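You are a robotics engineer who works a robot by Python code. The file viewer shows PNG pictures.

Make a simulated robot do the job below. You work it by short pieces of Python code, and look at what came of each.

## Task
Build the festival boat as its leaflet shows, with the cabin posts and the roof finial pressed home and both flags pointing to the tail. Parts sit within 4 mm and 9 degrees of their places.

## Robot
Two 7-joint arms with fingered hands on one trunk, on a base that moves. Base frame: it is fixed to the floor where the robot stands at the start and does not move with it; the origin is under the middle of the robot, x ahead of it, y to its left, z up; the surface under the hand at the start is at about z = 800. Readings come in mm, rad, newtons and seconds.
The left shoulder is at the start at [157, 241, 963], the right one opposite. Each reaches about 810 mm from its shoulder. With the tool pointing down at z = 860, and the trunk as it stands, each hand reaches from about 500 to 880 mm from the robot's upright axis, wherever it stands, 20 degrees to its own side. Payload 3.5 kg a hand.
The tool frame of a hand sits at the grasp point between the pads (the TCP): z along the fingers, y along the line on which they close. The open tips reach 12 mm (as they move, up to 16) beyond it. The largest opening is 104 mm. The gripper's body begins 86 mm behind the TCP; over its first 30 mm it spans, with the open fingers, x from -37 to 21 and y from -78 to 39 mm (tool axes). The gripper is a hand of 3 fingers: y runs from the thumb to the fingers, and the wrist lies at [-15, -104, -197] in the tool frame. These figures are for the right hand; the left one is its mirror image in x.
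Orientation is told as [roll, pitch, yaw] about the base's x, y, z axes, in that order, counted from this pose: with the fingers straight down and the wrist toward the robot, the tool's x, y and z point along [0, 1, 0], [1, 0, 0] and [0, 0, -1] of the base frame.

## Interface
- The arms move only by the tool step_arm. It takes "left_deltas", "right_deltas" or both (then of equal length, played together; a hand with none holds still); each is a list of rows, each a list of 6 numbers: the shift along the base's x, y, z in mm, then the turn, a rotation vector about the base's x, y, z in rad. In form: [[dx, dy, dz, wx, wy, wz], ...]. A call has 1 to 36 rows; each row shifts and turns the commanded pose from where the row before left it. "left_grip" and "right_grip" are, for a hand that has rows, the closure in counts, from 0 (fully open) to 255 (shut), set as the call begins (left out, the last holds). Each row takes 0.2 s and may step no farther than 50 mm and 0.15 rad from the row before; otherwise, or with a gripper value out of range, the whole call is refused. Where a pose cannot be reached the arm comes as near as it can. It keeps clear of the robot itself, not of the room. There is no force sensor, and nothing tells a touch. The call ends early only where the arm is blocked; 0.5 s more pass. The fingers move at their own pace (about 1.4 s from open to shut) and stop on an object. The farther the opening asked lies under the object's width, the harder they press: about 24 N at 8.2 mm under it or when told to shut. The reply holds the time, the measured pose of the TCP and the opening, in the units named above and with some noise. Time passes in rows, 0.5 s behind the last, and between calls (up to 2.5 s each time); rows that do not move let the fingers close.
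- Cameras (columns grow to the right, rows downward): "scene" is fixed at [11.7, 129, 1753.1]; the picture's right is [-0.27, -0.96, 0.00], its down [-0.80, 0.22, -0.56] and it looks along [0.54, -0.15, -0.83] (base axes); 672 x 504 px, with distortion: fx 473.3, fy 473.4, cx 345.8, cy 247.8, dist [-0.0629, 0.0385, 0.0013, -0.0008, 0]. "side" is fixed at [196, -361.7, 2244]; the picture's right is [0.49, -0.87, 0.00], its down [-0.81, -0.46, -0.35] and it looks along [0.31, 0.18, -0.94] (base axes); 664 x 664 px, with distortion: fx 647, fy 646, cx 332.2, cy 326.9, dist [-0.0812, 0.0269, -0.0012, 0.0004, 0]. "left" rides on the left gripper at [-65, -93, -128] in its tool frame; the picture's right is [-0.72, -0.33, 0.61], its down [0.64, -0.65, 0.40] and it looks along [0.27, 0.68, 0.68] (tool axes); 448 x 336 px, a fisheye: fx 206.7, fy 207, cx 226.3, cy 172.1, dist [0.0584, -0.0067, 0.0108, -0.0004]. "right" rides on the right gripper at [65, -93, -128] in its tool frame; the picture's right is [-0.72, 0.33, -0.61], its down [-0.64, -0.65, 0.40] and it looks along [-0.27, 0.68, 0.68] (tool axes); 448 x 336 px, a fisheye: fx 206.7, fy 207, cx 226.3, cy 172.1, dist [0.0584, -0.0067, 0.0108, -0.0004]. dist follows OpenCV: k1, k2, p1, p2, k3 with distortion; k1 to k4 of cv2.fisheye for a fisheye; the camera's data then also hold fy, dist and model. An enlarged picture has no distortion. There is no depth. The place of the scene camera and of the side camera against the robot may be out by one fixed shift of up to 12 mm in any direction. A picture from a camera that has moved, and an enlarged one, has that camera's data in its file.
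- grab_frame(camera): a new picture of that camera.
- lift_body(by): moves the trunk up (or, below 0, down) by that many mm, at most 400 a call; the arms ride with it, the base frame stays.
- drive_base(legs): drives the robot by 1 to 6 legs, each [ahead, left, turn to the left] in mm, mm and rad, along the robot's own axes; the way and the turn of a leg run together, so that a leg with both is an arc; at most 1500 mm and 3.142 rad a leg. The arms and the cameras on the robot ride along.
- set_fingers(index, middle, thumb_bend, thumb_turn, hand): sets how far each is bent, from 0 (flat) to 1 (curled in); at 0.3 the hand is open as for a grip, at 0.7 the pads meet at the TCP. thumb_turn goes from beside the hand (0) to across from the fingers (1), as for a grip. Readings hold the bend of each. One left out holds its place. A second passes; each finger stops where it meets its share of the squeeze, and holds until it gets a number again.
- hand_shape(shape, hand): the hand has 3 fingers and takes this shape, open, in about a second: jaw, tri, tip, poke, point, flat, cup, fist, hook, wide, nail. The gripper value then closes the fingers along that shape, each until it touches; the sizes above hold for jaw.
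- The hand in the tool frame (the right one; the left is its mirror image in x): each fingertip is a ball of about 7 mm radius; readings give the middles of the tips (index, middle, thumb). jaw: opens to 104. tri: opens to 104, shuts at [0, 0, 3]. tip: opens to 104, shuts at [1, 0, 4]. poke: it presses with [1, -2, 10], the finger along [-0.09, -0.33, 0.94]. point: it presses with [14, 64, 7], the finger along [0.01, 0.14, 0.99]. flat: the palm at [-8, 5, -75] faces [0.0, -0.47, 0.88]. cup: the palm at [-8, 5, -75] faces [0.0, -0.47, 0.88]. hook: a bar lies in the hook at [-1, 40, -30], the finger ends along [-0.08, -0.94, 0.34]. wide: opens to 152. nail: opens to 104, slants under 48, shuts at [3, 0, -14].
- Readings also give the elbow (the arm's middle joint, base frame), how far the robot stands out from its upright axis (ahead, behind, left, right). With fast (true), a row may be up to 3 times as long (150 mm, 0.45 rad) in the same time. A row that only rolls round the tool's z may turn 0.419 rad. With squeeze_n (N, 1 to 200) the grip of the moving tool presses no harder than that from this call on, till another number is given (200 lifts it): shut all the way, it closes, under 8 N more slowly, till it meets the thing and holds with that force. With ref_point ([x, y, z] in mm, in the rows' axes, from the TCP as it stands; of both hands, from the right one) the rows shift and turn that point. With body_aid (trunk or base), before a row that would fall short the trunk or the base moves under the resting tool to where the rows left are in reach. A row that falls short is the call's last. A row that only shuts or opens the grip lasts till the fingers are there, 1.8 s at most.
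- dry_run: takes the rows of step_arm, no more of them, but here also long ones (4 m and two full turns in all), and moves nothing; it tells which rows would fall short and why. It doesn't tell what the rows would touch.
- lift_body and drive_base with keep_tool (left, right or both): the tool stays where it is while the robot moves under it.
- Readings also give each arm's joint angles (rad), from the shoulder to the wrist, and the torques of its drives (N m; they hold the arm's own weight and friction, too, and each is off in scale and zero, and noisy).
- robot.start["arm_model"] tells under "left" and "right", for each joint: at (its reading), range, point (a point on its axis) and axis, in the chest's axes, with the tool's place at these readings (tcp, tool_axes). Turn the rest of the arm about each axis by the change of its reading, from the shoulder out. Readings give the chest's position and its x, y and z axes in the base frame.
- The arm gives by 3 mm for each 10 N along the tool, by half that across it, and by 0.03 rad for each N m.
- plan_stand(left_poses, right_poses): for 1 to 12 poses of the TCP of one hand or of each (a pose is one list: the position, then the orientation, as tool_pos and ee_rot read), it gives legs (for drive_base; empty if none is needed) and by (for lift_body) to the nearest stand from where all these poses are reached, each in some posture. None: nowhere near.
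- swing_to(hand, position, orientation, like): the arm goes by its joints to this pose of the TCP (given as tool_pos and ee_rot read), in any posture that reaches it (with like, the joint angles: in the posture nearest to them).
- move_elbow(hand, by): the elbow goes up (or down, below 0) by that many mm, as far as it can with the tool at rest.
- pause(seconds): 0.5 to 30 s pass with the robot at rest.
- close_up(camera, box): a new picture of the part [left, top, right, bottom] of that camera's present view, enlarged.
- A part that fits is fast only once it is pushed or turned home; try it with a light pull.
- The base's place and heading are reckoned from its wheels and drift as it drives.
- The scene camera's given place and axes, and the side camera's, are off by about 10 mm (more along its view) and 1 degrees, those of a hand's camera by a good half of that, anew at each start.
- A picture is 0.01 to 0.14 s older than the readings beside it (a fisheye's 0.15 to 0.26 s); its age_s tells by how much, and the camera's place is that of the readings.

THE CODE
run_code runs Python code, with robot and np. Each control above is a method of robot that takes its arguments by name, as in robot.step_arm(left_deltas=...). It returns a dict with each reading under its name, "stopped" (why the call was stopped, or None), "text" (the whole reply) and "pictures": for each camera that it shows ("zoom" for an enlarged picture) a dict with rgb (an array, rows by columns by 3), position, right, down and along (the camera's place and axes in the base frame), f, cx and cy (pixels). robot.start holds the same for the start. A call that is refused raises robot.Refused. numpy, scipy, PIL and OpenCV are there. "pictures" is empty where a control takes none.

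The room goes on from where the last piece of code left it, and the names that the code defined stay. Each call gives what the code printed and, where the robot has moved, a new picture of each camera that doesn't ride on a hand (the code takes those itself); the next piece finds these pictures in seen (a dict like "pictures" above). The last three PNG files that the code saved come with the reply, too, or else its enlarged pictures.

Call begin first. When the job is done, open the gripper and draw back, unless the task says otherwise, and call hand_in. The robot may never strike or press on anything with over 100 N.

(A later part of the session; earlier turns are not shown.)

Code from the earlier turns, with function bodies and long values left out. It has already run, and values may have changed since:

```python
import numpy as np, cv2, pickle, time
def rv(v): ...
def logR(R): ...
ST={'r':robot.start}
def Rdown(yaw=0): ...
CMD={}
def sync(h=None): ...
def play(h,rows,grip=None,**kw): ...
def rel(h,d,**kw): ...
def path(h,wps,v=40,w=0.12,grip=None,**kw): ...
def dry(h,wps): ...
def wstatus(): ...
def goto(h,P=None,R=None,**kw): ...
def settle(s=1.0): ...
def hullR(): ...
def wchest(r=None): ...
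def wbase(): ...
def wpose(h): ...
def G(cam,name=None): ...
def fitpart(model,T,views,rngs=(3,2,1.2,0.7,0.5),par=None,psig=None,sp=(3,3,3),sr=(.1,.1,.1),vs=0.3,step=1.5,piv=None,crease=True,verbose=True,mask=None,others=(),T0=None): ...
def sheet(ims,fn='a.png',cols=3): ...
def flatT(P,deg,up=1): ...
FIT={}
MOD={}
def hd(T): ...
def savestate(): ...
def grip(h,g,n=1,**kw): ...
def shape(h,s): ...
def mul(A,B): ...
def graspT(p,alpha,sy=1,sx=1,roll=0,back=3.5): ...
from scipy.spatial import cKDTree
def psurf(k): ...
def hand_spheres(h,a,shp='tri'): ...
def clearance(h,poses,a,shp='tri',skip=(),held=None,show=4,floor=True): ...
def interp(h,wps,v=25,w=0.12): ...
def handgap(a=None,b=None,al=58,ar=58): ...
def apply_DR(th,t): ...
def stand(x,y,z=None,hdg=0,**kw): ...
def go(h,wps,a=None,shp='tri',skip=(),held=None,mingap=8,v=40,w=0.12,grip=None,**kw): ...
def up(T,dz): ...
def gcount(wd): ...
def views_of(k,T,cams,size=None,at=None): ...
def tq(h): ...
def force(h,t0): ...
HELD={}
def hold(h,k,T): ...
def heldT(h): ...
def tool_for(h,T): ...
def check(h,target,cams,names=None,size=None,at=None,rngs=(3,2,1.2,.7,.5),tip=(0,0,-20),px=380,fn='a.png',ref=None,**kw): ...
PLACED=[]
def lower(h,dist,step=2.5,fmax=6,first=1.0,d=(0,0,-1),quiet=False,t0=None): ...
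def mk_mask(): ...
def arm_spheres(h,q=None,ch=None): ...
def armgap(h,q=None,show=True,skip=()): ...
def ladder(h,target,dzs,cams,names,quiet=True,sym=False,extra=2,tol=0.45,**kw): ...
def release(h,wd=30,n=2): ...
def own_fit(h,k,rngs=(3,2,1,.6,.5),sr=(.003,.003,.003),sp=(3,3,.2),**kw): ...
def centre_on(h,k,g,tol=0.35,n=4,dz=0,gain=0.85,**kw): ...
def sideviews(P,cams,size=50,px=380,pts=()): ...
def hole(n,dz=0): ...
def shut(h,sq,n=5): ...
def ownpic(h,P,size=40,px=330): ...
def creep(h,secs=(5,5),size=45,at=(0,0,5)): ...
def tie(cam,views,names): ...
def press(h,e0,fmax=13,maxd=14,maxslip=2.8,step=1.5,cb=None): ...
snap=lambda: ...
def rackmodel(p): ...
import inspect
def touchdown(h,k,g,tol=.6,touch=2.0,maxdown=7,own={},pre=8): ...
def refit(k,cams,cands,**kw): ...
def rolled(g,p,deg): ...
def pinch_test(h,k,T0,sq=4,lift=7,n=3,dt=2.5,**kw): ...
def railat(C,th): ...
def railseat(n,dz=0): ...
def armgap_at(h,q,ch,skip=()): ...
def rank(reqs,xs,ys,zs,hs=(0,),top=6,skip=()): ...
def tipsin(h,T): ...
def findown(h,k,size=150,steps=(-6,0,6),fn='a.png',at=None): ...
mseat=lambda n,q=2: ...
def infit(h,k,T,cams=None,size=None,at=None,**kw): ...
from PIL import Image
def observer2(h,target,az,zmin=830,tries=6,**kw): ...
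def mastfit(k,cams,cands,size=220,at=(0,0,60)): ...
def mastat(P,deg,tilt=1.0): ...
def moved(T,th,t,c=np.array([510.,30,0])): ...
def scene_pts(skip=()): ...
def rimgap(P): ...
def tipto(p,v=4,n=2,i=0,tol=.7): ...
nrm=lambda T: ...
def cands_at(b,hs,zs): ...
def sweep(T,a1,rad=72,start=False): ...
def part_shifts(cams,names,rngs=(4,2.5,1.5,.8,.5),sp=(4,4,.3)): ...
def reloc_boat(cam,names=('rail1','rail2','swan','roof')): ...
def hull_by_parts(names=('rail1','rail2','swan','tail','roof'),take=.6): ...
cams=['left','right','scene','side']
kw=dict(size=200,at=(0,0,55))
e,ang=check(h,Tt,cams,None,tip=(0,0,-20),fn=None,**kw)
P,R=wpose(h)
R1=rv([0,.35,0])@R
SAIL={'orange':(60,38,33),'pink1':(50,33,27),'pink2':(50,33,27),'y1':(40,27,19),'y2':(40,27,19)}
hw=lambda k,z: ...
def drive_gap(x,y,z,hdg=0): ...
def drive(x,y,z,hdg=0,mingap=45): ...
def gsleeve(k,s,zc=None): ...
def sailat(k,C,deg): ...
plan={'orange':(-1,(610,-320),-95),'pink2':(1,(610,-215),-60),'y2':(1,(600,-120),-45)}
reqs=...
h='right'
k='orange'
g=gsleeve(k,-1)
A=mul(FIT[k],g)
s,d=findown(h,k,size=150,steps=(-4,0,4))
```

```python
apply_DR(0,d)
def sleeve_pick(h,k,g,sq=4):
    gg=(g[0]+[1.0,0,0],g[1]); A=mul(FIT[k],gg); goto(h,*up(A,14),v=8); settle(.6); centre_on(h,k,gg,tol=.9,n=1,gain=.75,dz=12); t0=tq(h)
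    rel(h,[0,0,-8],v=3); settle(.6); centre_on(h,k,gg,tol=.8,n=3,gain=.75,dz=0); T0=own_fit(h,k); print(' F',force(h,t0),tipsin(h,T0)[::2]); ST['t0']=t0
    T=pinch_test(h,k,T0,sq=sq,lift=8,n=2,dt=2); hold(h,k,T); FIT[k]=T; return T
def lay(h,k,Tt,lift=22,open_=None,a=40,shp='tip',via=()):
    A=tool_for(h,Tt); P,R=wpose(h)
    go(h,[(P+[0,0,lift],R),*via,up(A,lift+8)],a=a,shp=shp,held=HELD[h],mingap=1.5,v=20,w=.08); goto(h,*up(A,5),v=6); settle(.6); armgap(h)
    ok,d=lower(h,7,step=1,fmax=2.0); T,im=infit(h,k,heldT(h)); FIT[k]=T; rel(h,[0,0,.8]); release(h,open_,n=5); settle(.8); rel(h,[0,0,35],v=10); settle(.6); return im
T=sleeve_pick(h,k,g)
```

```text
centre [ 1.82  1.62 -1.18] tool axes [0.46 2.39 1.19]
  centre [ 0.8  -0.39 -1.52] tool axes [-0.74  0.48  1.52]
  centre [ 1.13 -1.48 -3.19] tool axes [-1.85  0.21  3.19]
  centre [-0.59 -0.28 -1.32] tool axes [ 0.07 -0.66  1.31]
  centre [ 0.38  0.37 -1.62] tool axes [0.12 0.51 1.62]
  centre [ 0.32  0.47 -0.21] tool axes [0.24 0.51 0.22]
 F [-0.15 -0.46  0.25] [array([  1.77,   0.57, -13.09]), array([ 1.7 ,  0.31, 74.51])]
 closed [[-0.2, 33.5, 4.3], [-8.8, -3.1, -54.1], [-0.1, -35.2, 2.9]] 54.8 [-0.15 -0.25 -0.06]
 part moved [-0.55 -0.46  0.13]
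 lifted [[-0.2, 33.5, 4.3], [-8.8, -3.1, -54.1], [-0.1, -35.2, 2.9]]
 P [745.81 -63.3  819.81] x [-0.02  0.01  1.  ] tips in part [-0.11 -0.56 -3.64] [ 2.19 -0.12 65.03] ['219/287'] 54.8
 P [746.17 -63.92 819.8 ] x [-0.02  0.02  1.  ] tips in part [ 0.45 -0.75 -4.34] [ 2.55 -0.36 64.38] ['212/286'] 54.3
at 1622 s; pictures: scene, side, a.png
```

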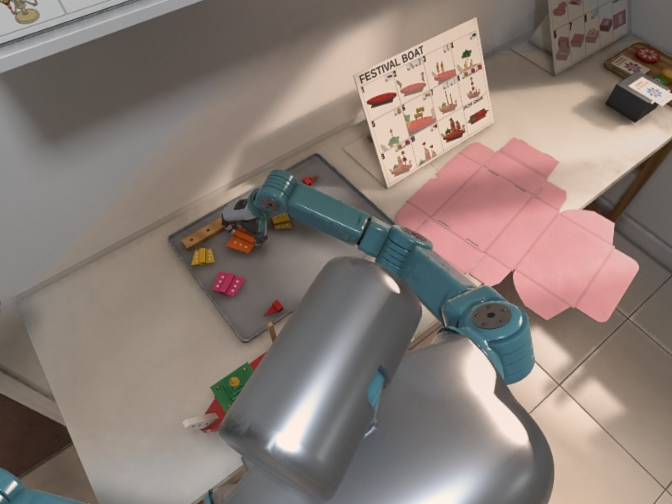

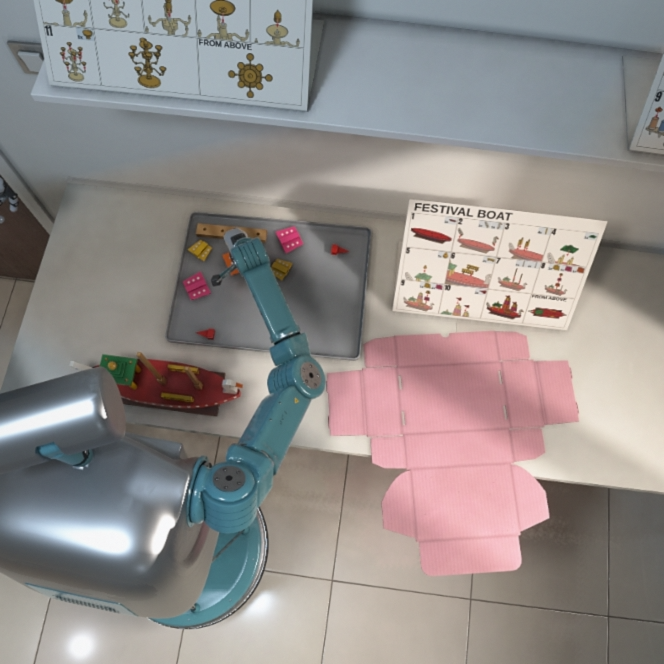

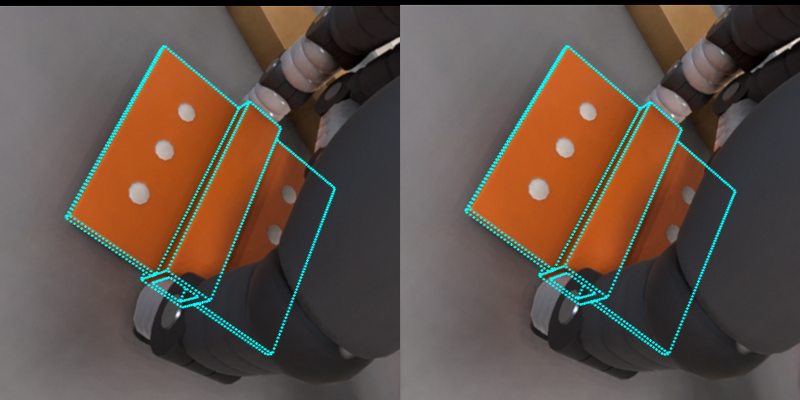

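```python
Tt=sailat(k,(635,-270),-100); im=lay(h,k,Tt,open_=72,a=35)
FIT[k]=flatT([*FIT[k][0][:2],811.45],hd(FIT[k]))
zc=32; g=graspT([.3,0,zc],0,-1); A=mul(FIT[k],g); grip(h,gcount(2*hw(k,zc)+11),n=3)
go(h,[up(A,40)],shp='tip',mingap=10,v=20,w=.1); settle(.8); FIT[k]=refit(k,[h,'side','scene'],[FIT[k]],size=140); print(ST['r']['right_fingertips'])
```

```text
gaps: floor 7.6 (part @0), rack 21.4 (index @0), y2 22.3 (part @7)
 arm right leaflet 82, floor 119, rim 136
 lower 2.0:[-0.1, -0.2, 0.6] 3.0:[-0.0, -0.4, 0.9] 4.0:[-0.2, -0.4, 2.0] 5.0:[1.1, 0.5, 1.7] 6.0:[-0.0, 0.1, 4.1]
 moved [ 0.52 -0.4  -5.02] cmd 6.0 F [0.58 0.17 3.57]
 P [ 639.87 -241.47  811.45] x [-0. -0.  1.] tips in part [-0.36 -0.33 -3.39] [ 0.88  0.56 65.3 ] ['185/275'] 53.2
 gaps: orange 26.3 (thumb @0), floor 34.5 (index @0), y2 53.0 (index @3)
 0.47 [ 638.23 -241.74  811.28] -99.3 [140, 40, 244] [385, 165, 360]
[[-0.8, 47.9, 3.2], [-9.0, -4.2, -47.3], [0.2, -49.0, 2.6]]
at 1642 s; pictures: scene, side, a.png
```

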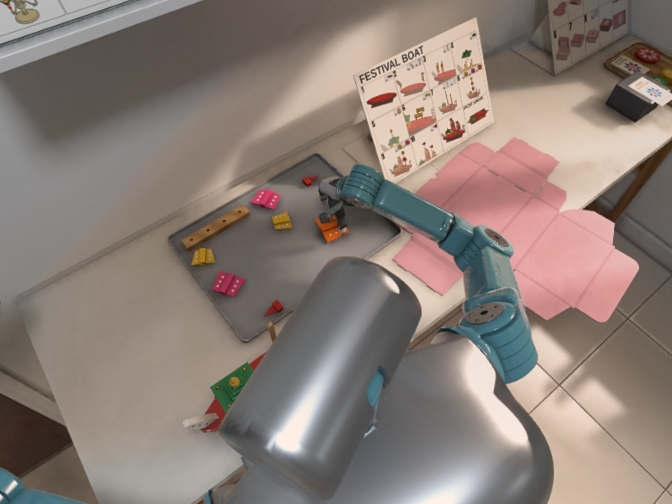

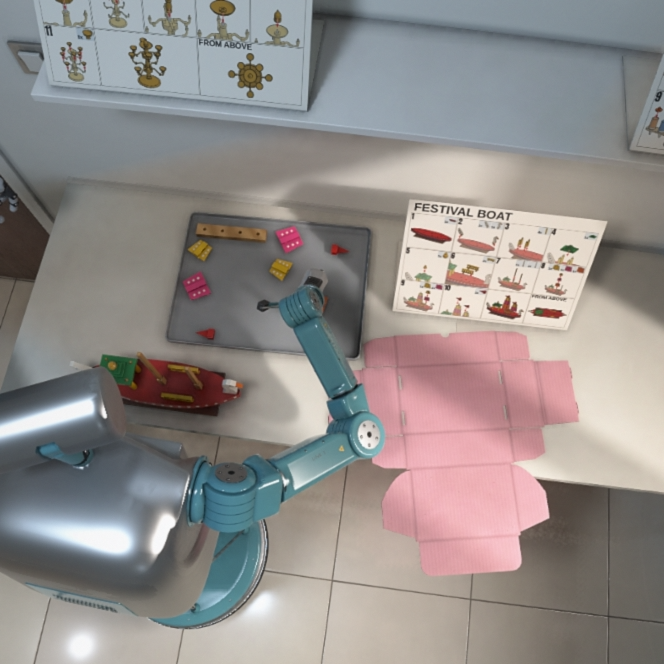

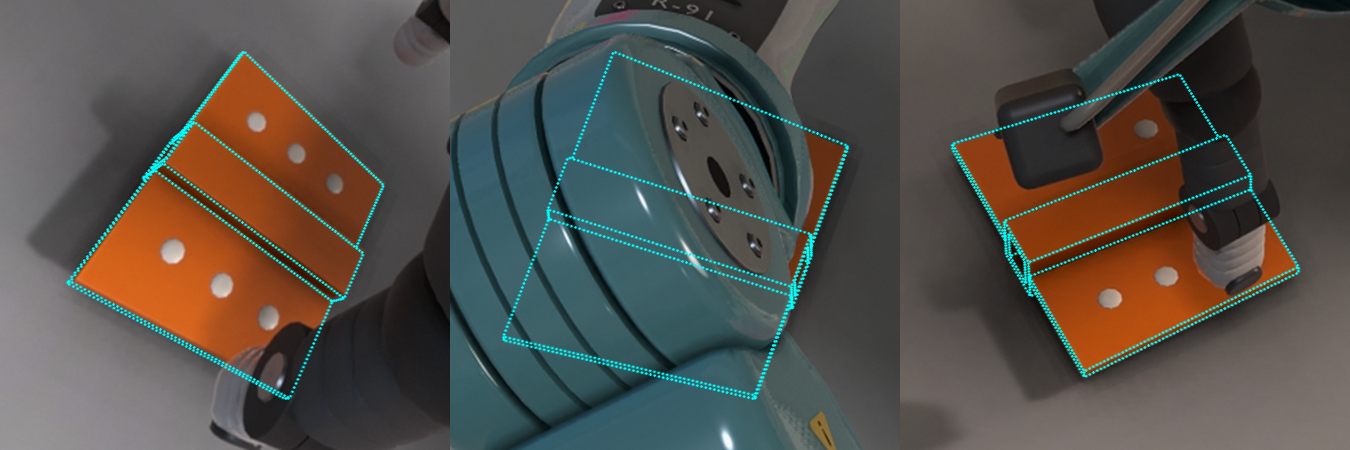

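```python
T0=touchdown(h,k,g,touch=1.6); print(tipsin(h,T0)[::2])
T=pinch_test(h,k,T0,sq=5,lift=8,n=4,dt=4)
```

```text
centre [ 0.04 -1.18 -4.75] tool axes [-1.16  0.21  4.75]
  centre [ 0.88 -0.3  -0.95] tool axes [-0.16  0.92  0.96]
  centre [ 0.98 -0.66 -1.25] tool axes [-0.49  1.06  1.25]
  centre [-0.96  0.59  0.29] tool axes [ 0.43 -1.04 -0.29]
 touch ['0.1', '-0.5', '0.8', '2.1'] off [ 0.34  0.05 -0.94] tips z [ 6.52 56.81  6.74] F [ 0.36 -0.18  1.3 ]
[array([ -0.15, -48.24,  32.69]), array([ 0.07, 48.66, 31.69])]
 closed [[0.4, 39.9, 4.0], [-9.0, -2.4, -57.0], [0.2, -41.0, 3.4]] 64.1 [-0.07 -0.23  2.26]
 part moved [-0.83  0.66  0.08]
 lifted [[0.4, 39.9, 4.0], [-9.0, -2.4, -57.0], [0.2, -41.0, 3.4]]
 P [ 640.39 -242.24  817.18] x [-0.    0.01  1.  ] tips in part [  0.19 -40.03  32.72] [ 0.66 40.86 31.68] ['233/336'] 64.1
 P [ 641.   -242.44  817.08] x [-0.01 -0.    1.  ] tips in part [  0.46 -39.54  32.4 ] [ 1.16 41.36 31.71] ['222/333'] 64.1
 P [ 641.02 -242.25  817.03] x [-0.    0.01  1.  ] tips in part [  0.17 -39.79  32.29] [ 0.77 41.11 32.22] ['220/334'] 64.1
 P [ 640.63 -242.52  816.9 ] x [-0.    0.01  1.  ] tips in part [  0.16 -39.86  32.31] [ 0.74 41.03 31.54] ['227/332'] 64.1
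at 1666 s; pictures: scene, side, a.png
```

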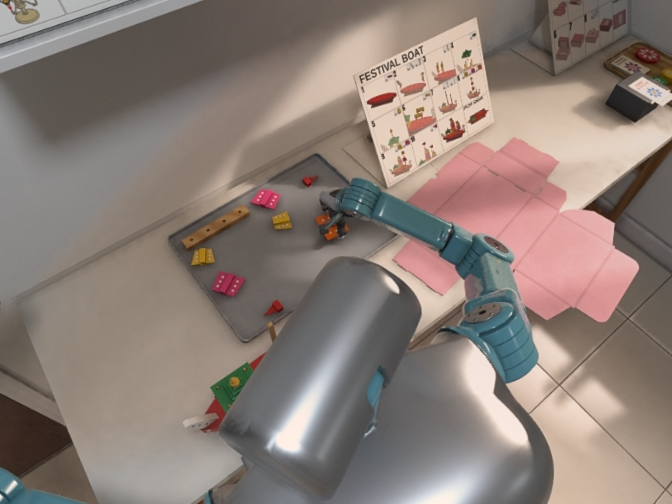

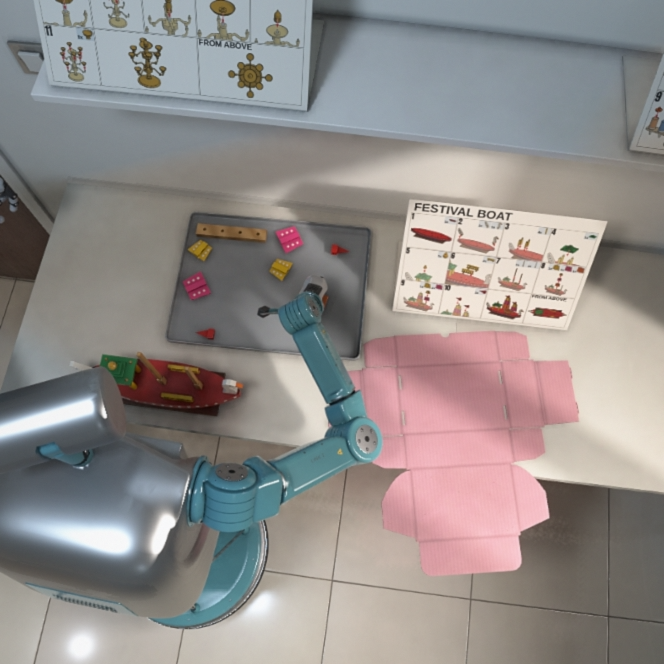

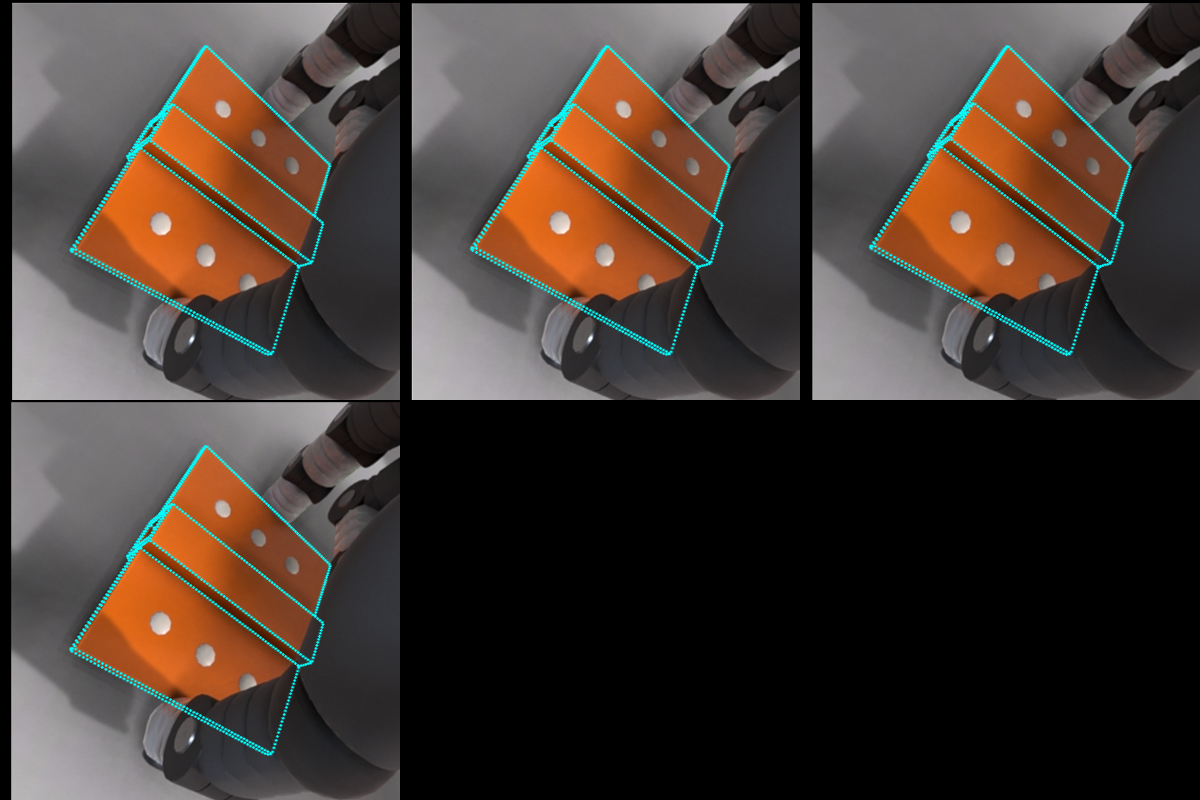

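```python
hold(h,k,T); FIT[k]=T
def sseat(n,z): return hole(n,z),hullR()@rv([0,0,np.pi])
for z in (215,100,75,60,50,35):
    S=tool_for(h,sseat('main',z)); print(z,end=''); clearance(h,[S],46,'tip',skip=(k,'mastL'))
rank([(h,*tool_for(h,sseat('main',z))) for z in (235,150,70)],(-300,-260,-220,-180,-140),range(-150,151,50),(1140,1190,1240,1290),top=10);
```

```text
215 gaps: mastS 99.7 (thumb @0), floor 276.3 (palm @0), finial inf (index @0)
100 gaps: mastS 22.8 (thumb @0), finial 39.3 (index @0), roof 49.7 (index @0), post1 61.6 (index @0)
75 gaps: mastS 22.9 (thumb @0), finial 27.9 (index @0), roof 32.1 (index @0), post1 37.0 (index @0)
60 gaps: roof 22.4 (index @0), post1 22.5 (index @0), mastS 22.9 (thumb @0), finial 23.6 (index @0)
50 gaps: roof 12.8 (index @0), post1 13.1 (index @0), mastS 22.9 (thumb @0), finial 23.1 (index @0)
35 gaps: roof -2.1 (index @0), post1 1.5 (index @0), post0 17.4 (index @0), mastS 22.9 (thumb @0)
  stand (-140, 0, 1290, 0) margin 0.52 armgap 151 rail2
  stand (-140, -50, 1290, 0) margin 0.62 armgap 152 rail2
  stand (-140, -100, 1240, 0) margin 0.53 armgap 152 rail2
  stand (-140, -100, 1190, 0) margin 0.51 armgap 152 rail2
  stand (-180, 150, 1290, 0) margin 0.54 armgap 152 rail2
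  stand (-180, 100, 1290, 0) margin 0.55 armgap 152 rail2
  stand (-180, 50, 1290, 0) margin 0.6 armgap 152 rail2
  stand (-180, 0, 1290, 0) margin 0.67 armgap 151 rail2
  stand (-180, 0, 1240, 0) margin 0.52 armgap 152 rail2
  stand (-180, -50, 1290, 0) margin 0.58 armgap 152 rail2
at 1666 s; pictures: none, as the robot has not moved
```

```python
Tt=sseat('main',205); S=tool_for(h,Tt); P,R=wpose(h)
go(h,[(P+[0,0,110],R)],a=41,shp='tip',held=HELD[h],mingap=2,v=20)
go(h,[([700,-210,985],S[1])],a=41,shp='tip',held=HELD[h],v=25,w=.08,mingap=15); armgap(h); settle(.5)
T,im=infit(h,k,heldT(h)); hold(h,k,T); FIT[k]=T
drive(-190,-50,1225); wstatus(); hull_by_parts()
top=hole('main',204)
O=observer2('left',top,(105,150),el=(-8,18),dist=(150,240),other=[up(S,20),S,up(S,-80),up(S,-150)],ao=46,gap=35,near=2)
if O: print(dry('left',[O])); clearance('left',interp('left',[O]),18,'tip')
Image.fromarray(im).save('a.png')
```

```text
gaps: floor 5.6 (part @0), y2 59.6 (part @0), rim 71.3 (thumb @0)
 gaps: floor 98.3 (cam @18), swan inf (index @0), hull inf (index @0)
 arm right rim 141, floor 146, swan 177
 P [ 704.35 -209.7   951.39] x [-1.   -0.04  0.  ] tips in part [  0.52 -39.45  32.27] [ 1.82 41.74 31.84] ['197/332'] 64.1
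 drive gaps [(176, 'tail'), (85, 'rim')]
 base [-185.99  -51.33    0.  ] chest z 1226.0
left [ 390.28  312.41 1187.03] x [0.5  0.86 0.  ] y [ 0.86 -0.5   0.01] z [ 0.01 -0.   -1.  ] w 20.7 
   q [ 1.42  0.69 -0.34  1.26  1.08 -1.81 -0.3 ] elb [ 113.74  386.78 1187.9 ]
right [ 463.85 -274.43 1099.31] x [-0.01  0.02 -1.  ] y [-0.03  1.    0.02] z [ 1.    0.03 -0.01] w 64.1 
   q [ 1.05  0.98 -1.07  1.7  -0.13  0.04 -0.19] elb [  38.89 -515.97 1121.2 ]
base [-185.99  -51.33    0.  ] chest [-150.43  -52.72 1225.9 ] t 1678.8
   rail1 [ 0.13 -0.34  0.11] 232/483
   rail2 [ 0.29 -0.4   0.17] 433/653
   swan [ 0.19 -0.13  0.  ] 231/329
   tail [ 0.14 -0.16 -0.02] 253/283
   roof [0.39 0.34 0.38] 763/1189
 hull by parts [ 0.23 -0.14] -0.01 deg rms 0.28
 observer [427.95 165.58 992.14] cam [ 292.03  188.6  1107.1 ] az 118 el 15 d 199 margin 1.02 rot 0.37
every row is in reach
left fingertips at the last pose, as now bent (base frame): [[353.0, 329.0, 993.0], [321.0, 353.0, 1032.0], [319.0, 332.0, 984.0]]
 gaps: finial 68.1 (thumb @10), roof 70.6 (thumb @10), post2 72.8 (thumb @10), tail 85.3 (thumb @10)
at 1679 s; pictures: scene, side, a.png
```

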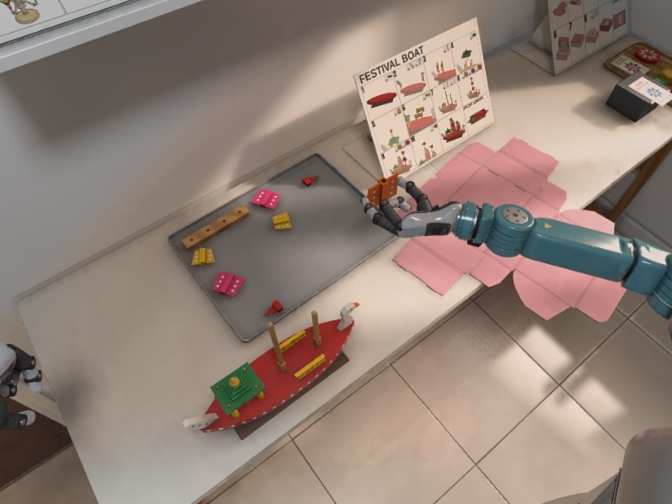

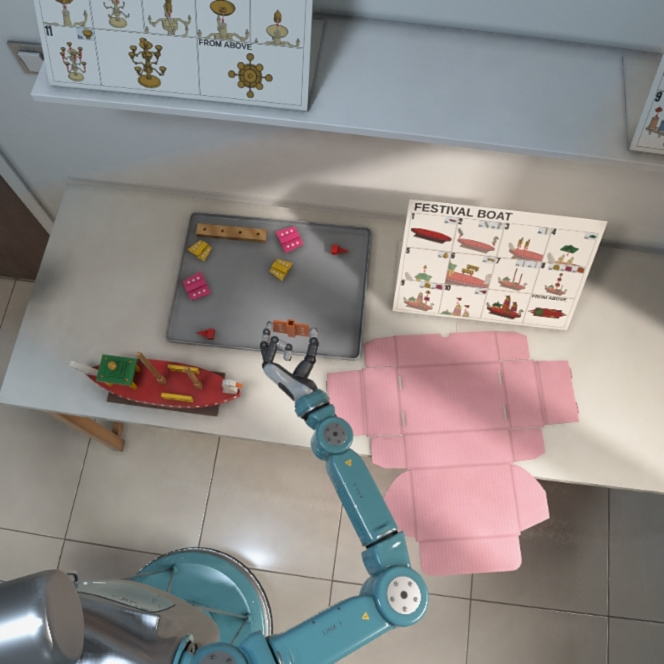

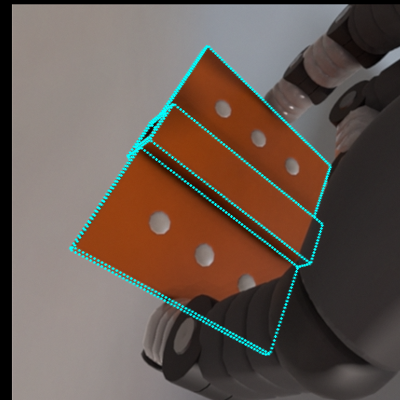

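```python
go('left',[up(O,60),O],shp='tip',mingap=30,v=30); settle(.8); armgap('left'); reloc_boat('left',('mastL','mastS','roof','rail2','swan'))
def fitmast(m,cams=('side','scene')):
    H=203 if m=='mastL' else 143; vs=views_of(m,FIT[m],cams,H+50,(0,0,H/2))
    T,info=fitpart(MOD[m],FIT[m],vs,rngs=(3,1.5,.8,.5),sp=(.4,.4,.4),sr=(.02,.02,.03),mask=mk_mask(),verbose=False,vs=.1,others=[(MOD[o],FIT[o]) for o in PLACED if o!=m])
    print(' ',m,'foot',T[0]-FIT[m][0],'top',T[0]+T[1][:,2]*H-FIT[m][0]-FIT[m][1][:,2]*H,'ang',np.degrees(logR(T[1]@FIT[m][1].T)),info['inl'],info['nvis']); return T
MT={'mastL':fitmast('mastL'),'mastS':fitmast('mastS')}
TOPZ={'mastL':203,'mastS':143}
def mtie(m): return dict(model=MOD[m],T=lambda:MT[m],at=(0,0,TOPZ[m]-22),size=70)
def mtop(m,z): return MT[m][0]+MT[m][1][:,2]*z, MT[m][1]
Tt=mtop('mastL',203); Tt=(Tt[0],sseat('main',0)[1]); S=tool_for(h,Tt)
go(h,[([440,-200,1125],S[1]),up(S,38),up(S,25)],a=41,shp='tip',held=HELD[h],v=20,mingap=12); settle(.8); print(handgap(al=18,ar=41)); armgap(h); print(ST['r']['right_joint angles'])
cams=['left','right','scene','side']; FIT[k]=heldT(h); kw=dict(size=130,at=(0,0,20),tip=(0,0,0))
check(h,Tt,cams,mtie('mastL'),**kw)
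```

```text
gaps: finial 68.3 (thumb @12), roof 70.7 (thumb @12), post2 73.0 (thumb @12)
 arm left tail 209, finial 225, roof 227
   mastL [-2.04  1.41  0.01] 121/443
   mastS [-1.07 -5.58  0.1 ] 251/344
   roof [-2.21  0.31 -0.2 ] 155/584
   rail2 [-1.52  0.7   0.01] 158/272
   swan [-0.16 -6.18  0.08] 142/176
 drift [1.07 5.58 0.  ]
  mastL foot [-0.01 -0.06  0.02] top [0.11 0.31 0.02] ang [-0.1   0.03 -1.18] [346, 296] [454, 455]
  mastS foot [-0.03  0.11 -0.22] top [ 0.05 -0.06 -0.22] ang [0.07 0.04 2.02] [239, 307] [347, 348]
 gaps: mastL 25.4 (part @15), mastS 94.5 (part @15), floor 216.5 (cam @0)
Traceback (most recent call last):
  File "code210", line 11, in <module>
    go(h,[([440,-200,1125],S[1]),up(S,38),up(S,25)],a=41,shp='tip',held=HELD[h],v=20,mingap=12); settle(.8); print(handgap(al=18,ar=41)); armgap(h); print(ST['r']['right_joint angles'])
    ~~^^^^^^^^^^^^^^^^^^^^^^^^^^^^^^^^^^^^^^^^^^^^^^^^^^^^^^^^^^^^^^^^^^^^^^^^^^^^^^^^^^^^^^^^^
KeyError: 'right'
at 1686 s; pictures: scene, side, 8411_zoom.png, 8413_zoom.png, 8415_zoom.png
```

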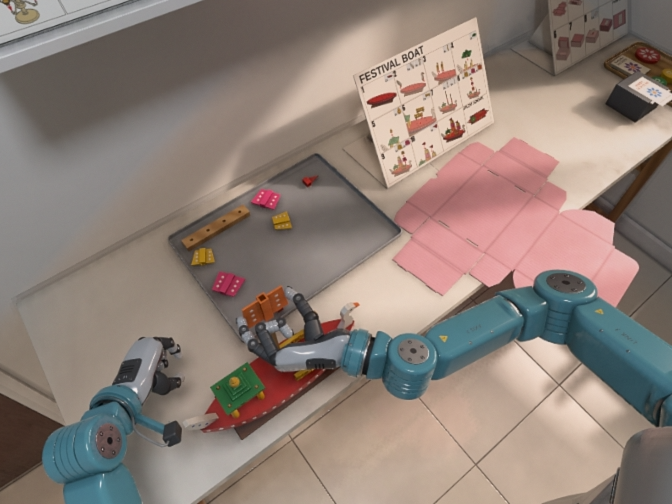

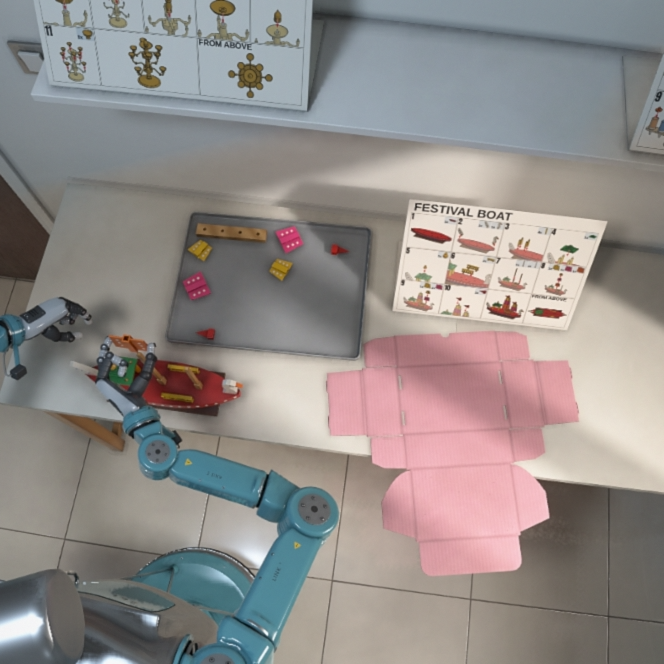

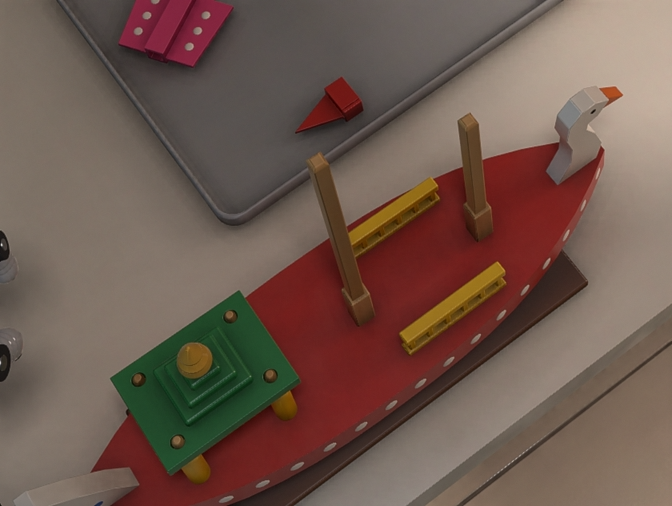

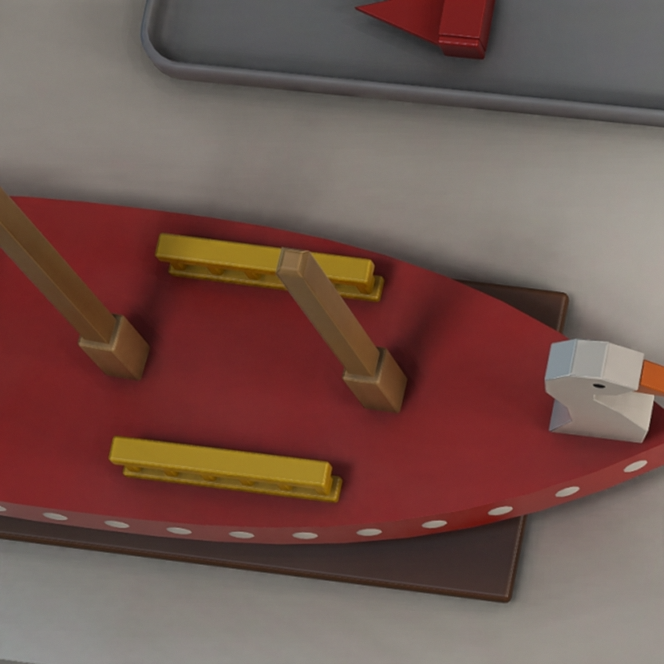

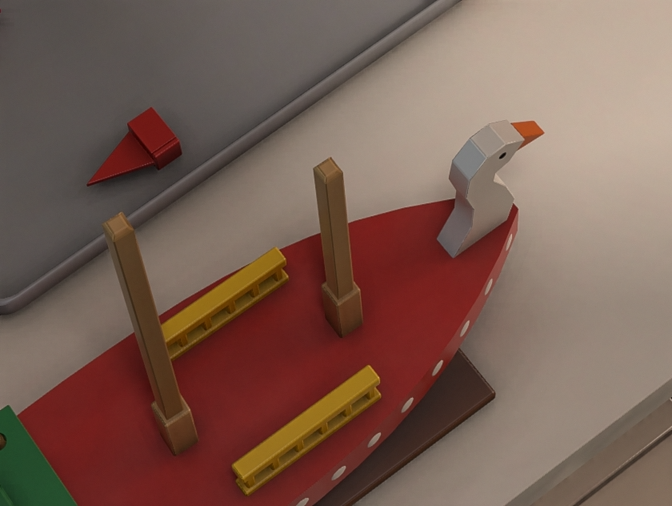

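```python
print(HELD.keys(),CMD.keys(),[n for n in ST]); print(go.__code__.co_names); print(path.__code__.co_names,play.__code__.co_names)
print(type(S),type(O),type(A),type(G),type(T),type(top),type(P),type(R), type(MT), type(e))
wstatus(); print(up(S,25)[0])
```

```text
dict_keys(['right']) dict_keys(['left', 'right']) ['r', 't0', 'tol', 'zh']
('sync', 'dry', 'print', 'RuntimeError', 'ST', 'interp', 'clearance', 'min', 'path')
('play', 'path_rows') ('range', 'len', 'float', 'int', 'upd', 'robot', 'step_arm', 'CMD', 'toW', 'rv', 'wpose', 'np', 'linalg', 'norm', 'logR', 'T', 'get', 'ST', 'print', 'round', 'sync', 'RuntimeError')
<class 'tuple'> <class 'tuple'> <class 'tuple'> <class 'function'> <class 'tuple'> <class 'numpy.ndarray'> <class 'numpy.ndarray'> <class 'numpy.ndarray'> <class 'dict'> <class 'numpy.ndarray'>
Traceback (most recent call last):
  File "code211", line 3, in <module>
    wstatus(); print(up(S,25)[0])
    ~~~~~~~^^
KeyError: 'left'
at 1686 s; pictures: none, as the robot has not moved
```

```python
import types
def users(name):
    out=[]
    def has(c): return name in c.co_names or any(has(x) for x in c.co_consts if isinstance(x,types.CodeType))
    for n,v in list(globals().items()):
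        if inspect.isfunction(v) and v.__module__==go.__module__ and has(v.__code__): out.append(n)
    return out
for n in ('MT','top','TOPZ','T2','SP','plan','old','good','own','D','B0','Rp','tl','sp','rimp','way','W_','nrm','SAIL','hw','moved','along','res','TRAYMOVE','b','z','c','g1','g2','gg','M','NM','Tt','Tm'): print(n,users(n))
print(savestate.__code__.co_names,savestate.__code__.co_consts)
import dis; dis.dis(wpose)
```

```text
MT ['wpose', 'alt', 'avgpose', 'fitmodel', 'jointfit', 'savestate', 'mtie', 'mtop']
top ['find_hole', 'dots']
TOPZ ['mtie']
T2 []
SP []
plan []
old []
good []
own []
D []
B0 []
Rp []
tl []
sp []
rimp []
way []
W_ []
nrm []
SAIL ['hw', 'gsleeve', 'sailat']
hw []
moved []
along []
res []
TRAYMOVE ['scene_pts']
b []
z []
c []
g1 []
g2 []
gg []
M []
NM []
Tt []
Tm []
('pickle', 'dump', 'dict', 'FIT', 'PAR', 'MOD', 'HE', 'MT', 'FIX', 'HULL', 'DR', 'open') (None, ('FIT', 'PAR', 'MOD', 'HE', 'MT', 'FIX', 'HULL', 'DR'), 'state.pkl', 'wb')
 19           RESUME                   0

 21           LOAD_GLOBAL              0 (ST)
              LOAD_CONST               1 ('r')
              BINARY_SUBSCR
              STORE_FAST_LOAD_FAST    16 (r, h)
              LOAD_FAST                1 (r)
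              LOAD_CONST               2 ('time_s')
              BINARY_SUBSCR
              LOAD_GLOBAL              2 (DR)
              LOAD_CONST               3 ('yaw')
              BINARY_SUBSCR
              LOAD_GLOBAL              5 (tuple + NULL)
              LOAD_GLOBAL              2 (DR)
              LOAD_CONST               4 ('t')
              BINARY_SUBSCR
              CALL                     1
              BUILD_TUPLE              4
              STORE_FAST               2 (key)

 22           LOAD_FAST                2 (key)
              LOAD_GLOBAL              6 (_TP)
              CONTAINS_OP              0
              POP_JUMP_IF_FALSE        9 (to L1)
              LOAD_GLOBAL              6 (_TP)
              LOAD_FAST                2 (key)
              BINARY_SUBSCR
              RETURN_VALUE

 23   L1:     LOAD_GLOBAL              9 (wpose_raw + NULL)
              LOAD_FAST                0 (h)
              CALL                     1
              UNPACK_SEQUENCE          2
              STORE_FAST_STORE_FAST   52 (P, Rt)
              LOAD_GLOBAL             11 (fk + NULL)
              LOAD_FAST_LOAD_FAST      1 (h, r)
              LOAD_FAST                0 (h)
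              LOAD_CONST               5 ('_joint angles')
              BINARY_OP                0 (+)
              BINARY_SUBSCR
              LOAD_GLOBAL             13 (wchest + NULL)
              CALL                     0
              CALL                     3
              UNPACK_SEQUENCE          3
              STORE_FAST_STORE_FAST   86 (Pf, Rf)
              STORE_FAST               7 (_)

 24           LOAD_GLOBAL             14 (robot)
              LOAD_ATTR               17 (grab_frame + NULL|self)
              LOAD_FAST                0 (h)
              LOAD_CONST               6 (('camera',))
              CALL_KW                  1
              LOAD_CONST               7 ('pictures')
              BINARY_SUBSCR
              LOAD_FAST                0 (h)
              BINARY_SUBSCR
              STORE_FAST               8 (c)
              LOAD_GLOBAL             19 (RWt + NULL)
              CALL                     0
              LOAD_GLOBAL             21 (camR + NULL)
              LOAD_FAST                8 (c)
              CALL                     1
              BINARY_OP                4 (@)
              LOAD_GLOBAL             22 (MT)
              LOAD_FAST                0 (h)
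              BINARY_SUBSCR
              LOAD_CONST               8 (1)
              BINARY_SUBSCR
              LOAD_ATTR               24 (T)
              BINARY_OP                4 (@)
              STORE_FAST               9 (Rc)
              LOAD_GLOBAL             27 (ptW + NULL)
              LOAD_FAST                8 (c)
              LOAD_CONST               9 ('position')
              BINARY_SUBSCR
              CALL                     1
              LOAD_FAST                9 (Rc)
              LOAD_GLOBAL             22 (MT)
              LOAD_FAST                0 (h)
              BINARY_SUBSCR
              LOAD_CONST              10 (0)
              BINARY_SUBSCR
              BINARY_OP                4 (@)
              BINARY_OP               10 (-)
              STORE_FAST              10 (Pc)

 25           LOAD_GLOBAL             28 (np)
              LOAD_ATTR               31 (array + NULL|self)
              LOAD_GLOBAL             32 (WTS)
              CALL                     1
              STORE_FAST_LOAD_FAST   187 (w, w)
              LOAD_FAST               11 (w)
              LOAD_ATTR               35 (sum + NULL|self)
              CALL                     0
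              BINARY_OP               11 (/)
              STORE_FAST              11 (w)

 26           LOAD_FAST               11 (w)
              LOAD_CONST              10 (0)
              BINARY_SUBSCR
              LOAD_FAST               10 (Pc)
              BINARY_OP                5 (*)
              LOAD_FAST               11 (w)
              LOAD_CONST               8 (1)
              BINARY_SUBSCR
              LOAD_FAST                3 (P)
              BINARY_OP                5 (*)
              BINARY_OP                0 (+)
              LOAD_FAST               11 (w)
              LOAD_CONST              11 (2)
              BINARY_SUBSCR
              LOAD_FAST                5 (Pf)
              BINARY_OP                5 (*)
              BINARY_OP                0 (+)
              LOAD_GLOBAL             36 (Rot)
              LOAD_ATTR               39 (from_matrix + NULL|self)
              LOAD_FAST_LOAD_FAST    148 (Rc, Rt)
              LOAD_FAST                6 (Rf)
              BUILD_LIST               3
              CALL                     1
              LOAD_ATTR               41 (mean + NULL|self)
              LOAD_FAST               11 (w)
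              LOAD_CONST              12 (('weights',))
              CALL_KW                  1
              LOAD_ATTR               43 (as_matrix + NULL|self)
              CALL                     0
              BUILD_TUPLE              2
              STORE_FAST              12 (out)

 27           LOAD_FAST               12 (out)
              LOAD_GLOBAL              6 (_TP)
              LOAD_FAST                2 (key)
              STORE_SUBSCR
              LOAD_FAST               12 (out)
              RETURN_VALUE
at 1686 s; pictures: none, as the robot has not moved
```

```python
import pickle
MASTT=MT; MT=pickle.load(open('state.pkl','rb'))['MT']; print(MT.keys()); del top
def mtie(m): return dict(model=MOD[m],T=lambda:MASTT[m],at=(0,0,TOPZ[m]-22),size=70)
def mtop(m,z): return MASTT[m][0]+MASTT[m][1][:,2]*z, MASTT[m][1]
settle(.8); sync(); wstatus(); print(handgap(al=18,ar=41)); armgap(h)
cams=['left','right','scene','side']; FIT[k]=heldT(h); kw=dict(size=130,at=(0,0,20),tip=(0,0,0))
check(h,Tt,cams,mtie('mastL'),**kw)
```

```text
dict_keys(['left', 'right'])
left [430.5  173.42 994.46] x [ 0.46  0.85 -0.24] y [ 0.88 -0.4   0.26] z [ 0.13 -0.33 -0.93] w 20.7 
   q [ 0.81  0.48 -0.24  1.49  1.01 -1.22 -0.14] elb [  73.23  333.52 1035.2 ]
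right [ 378.26   19.86 1112.96] x [-0.    0.01 -1.  ] y [-0.03  1.    0.01] z [ 1.    0.03 -0.  ] w 64.1 
   q [ 1.18  0.35 -1.33  1.92 -0.25 -0.81 -0.26] elb [ 138.76 -355.98 1082.1 ]
base [-184.92  -45.75    0.  ] chest [-148.29  -45.63 1225.8 ] t 1686.9
(np.float64(98.6), 'cam', 'middle')
 arm right mastL 192, mastS 198, swan 242
 tie left 213/296 [ 1.02 -0.59 -0.98]
 tie right 281/300 [ 1.85  0.08 -1.02]
 fit inl ['le 173/196', 'ri 161/343', 'sc 287/363', 'si 269/375'] sd [0.08 0.08 0.1 ] [0.06 0.06 0.07] shift [0.21 0.06 0.07 0.08]
 in hand shifted [ 0.16 -1.03 -1.55] [ 0.13  0.21 -1.09] 
 TIP-target [ 1.65 -0.34 25.94] ang [ 0.13  0.14 -0.8 ]
at 1687 s; pictures: scene, side, a.png
```

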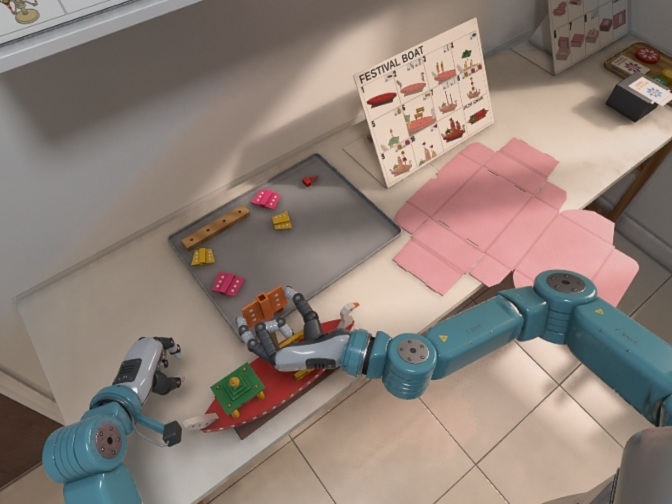

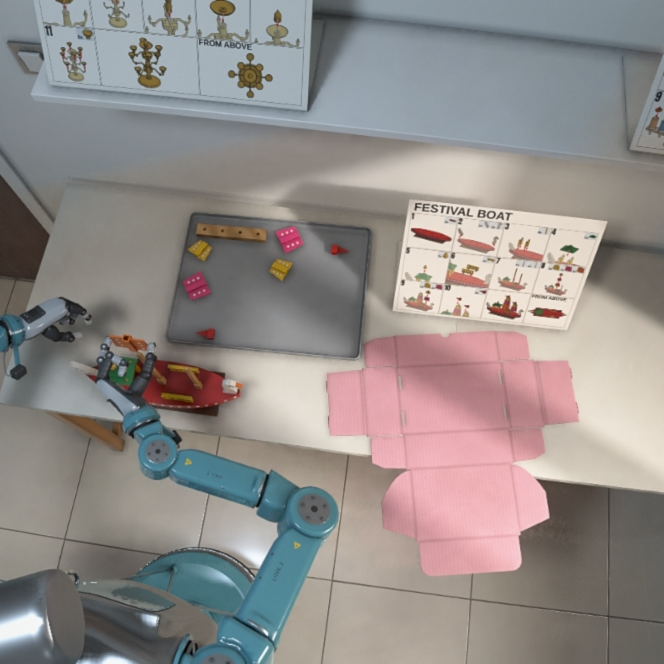

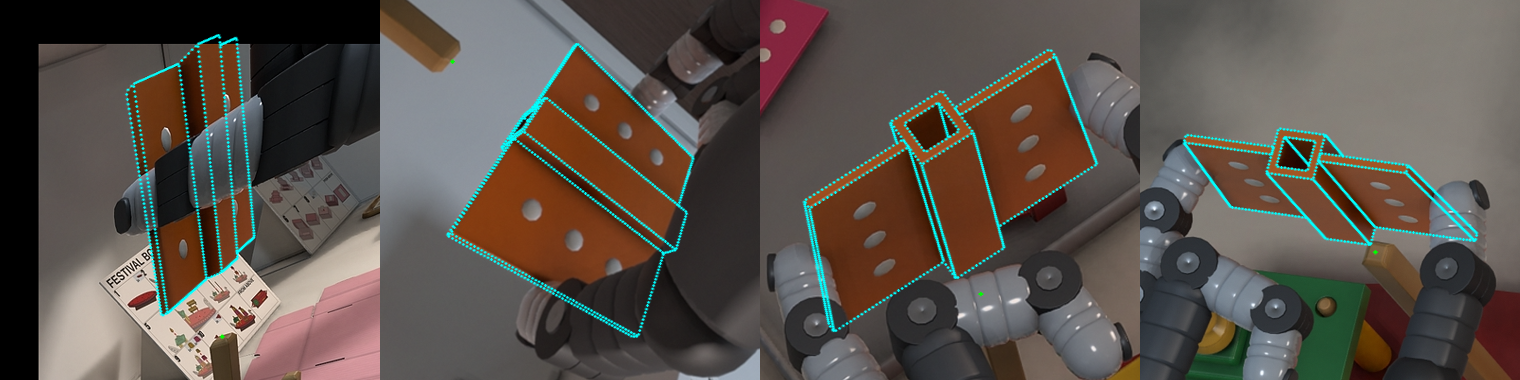

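```python
Tt=(Tt[0],rv([0,0,np.radians(-.7)])@Tt[1])
e,ang=ladder(h,Tt,[15,8,4,2.7],cams,mtie('mastL'),extra=3,**kw)
sheet(sideviews(Tt[0]+[0,0,2],['left','right','side'],size=36,px=420),'b.png')
```

```text
dz 15.0 tip [ 0.59  0.4  15.51] ang [ 0.2   0.18 -0.2 ]
 dz 8.0 tip [-0.3  -0.78  7.07] ang [-0.35 -0.02 -0.13]
 dz 4.0 tip [0.29 0.01 3.8 ] ang [-0.31  0.03 -0.11]
 dz 2.7 tip [-0.78 -0.35  2.2 ] ang [0.45 0.18 0.25]
 tie left 218/293 [ 1.18 -0.58 -0.36]
 tie right 236/261 [ 1.7  -0.03  0.88]
 fit inl ['le 174/214', 'ri 143/332', 'sc 313/370', 'si 289/379'] sd [0.08 0.08 0.1 ] [0.06 0.05 0.07] shift [0.17 0.12 0.05 0.09]
 in hand shifted [-0.   -0.41  0.2 ] [-0.07 -0.01  0.15] 
 TIP-target [ 0.1  -0.02  3.36] ang [ 0.13 -0.25 -0.15]
 arm right mastL 185, mastS 186, swan 228
at 1694 s; pictures: scene, side, a.png, b.png
```

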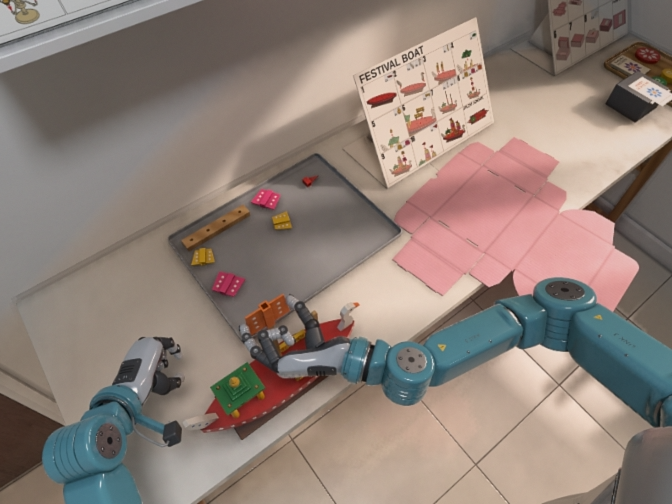

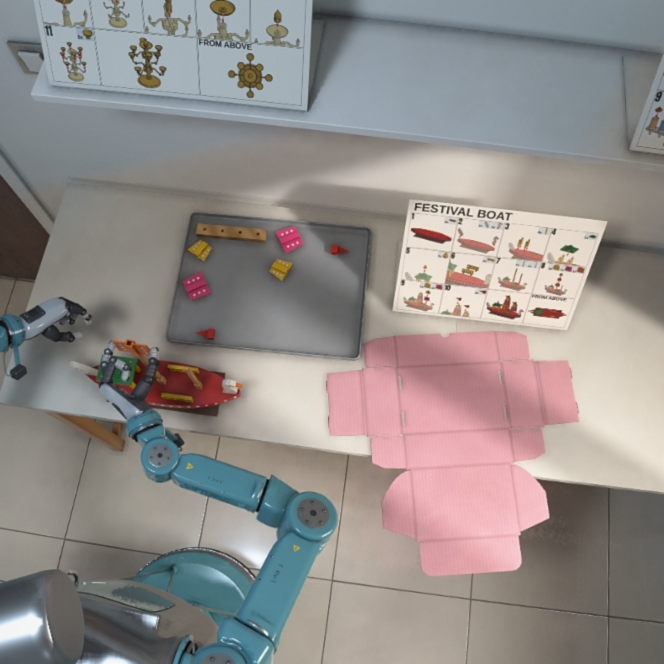

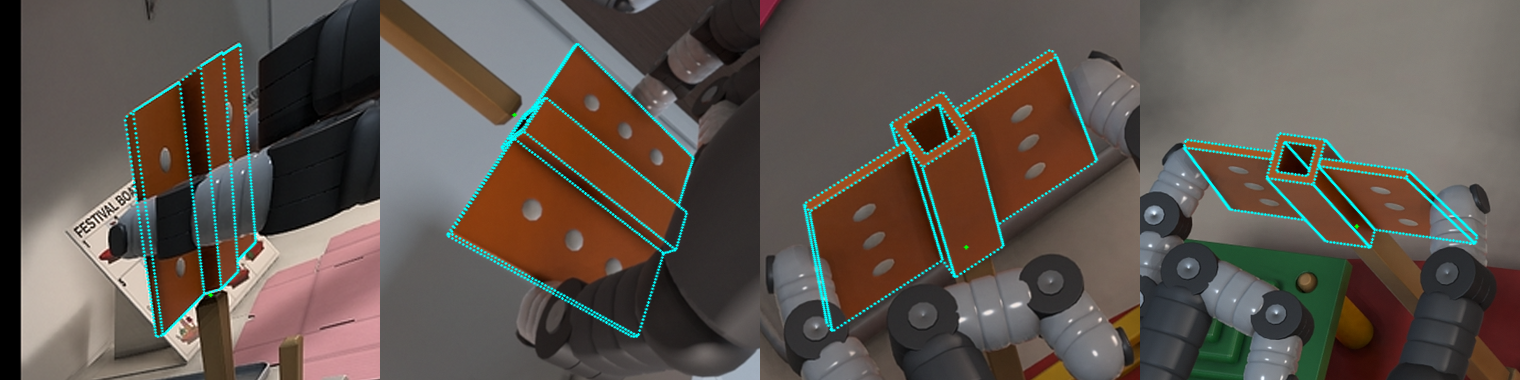

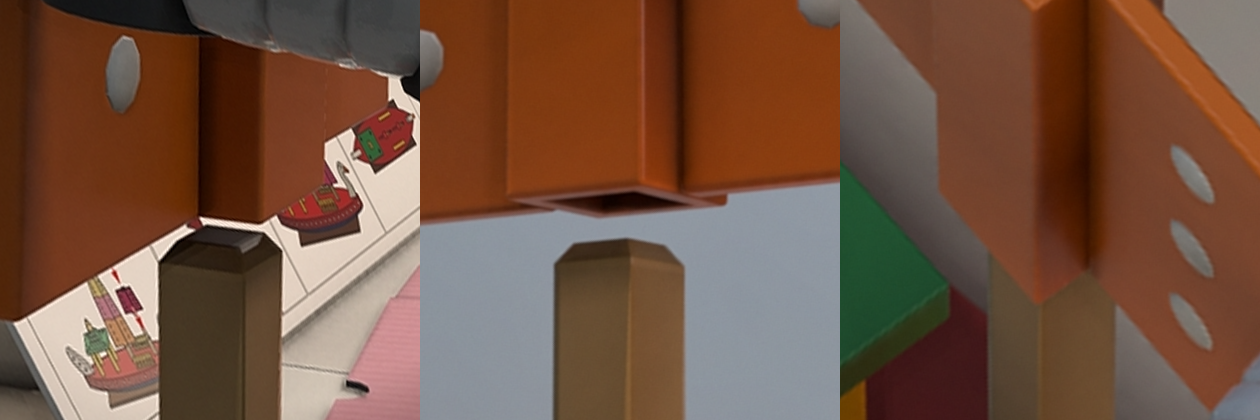

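```python
ok,d=lower(h,20,step=1.25,fmax=2.5)
e,ang=check(h,Tt,cams,None,**kw)
```

```text
lower 2.2:[1.9, 1.5, -0.1] 3.5:[1.1, 1.0, 0.1] 4.8:[1.3, 0.7, 0.2] 6.0:[1.7, 1.1, 0.1] 7.2:[1.2, 1.1, 0.1] 8.5:[1.6, 0.9, 0.1] 9.8:[1.1, 0.7, 0.1] 11.0:[1.0, 0.5, 0.2] 12.2:[1.0, 0.4, 0.1] 13.5:[2.5, 1.7, -0.1] 14.8:[0.9, 0.2, 0.0] 16.0:[1.1, 0.5, 0.2] 17.2:[2.6, 1.8, -0.1] 18.5:[1.6, 1.1, 0.0] 19.8:[1.6, 1.2, 0.2] 20.0:[2.0, 1.3, 0.1]
 moved [  0.56   0.16 -18.59] cmd 20.0 F [1.99 1.17 0.04]
 fit inl ['le 171/299', 'ri 137/310', 'sc 308/370', 'si 303/378'] sd [0.12 0.1  0.23] [0.07 0.05 0.07] shift [0.94 0.85 0.08 0.02]
 in hand shifted [-0.25  0.05 -0.45] [ 0.01  0.17 -0.16] 
 TIP-target [  0.38   0.21 -15.69] ang [ 0.17 -0.03 -0.26]
at 1703 s; pictures: scene, side, a.png
```

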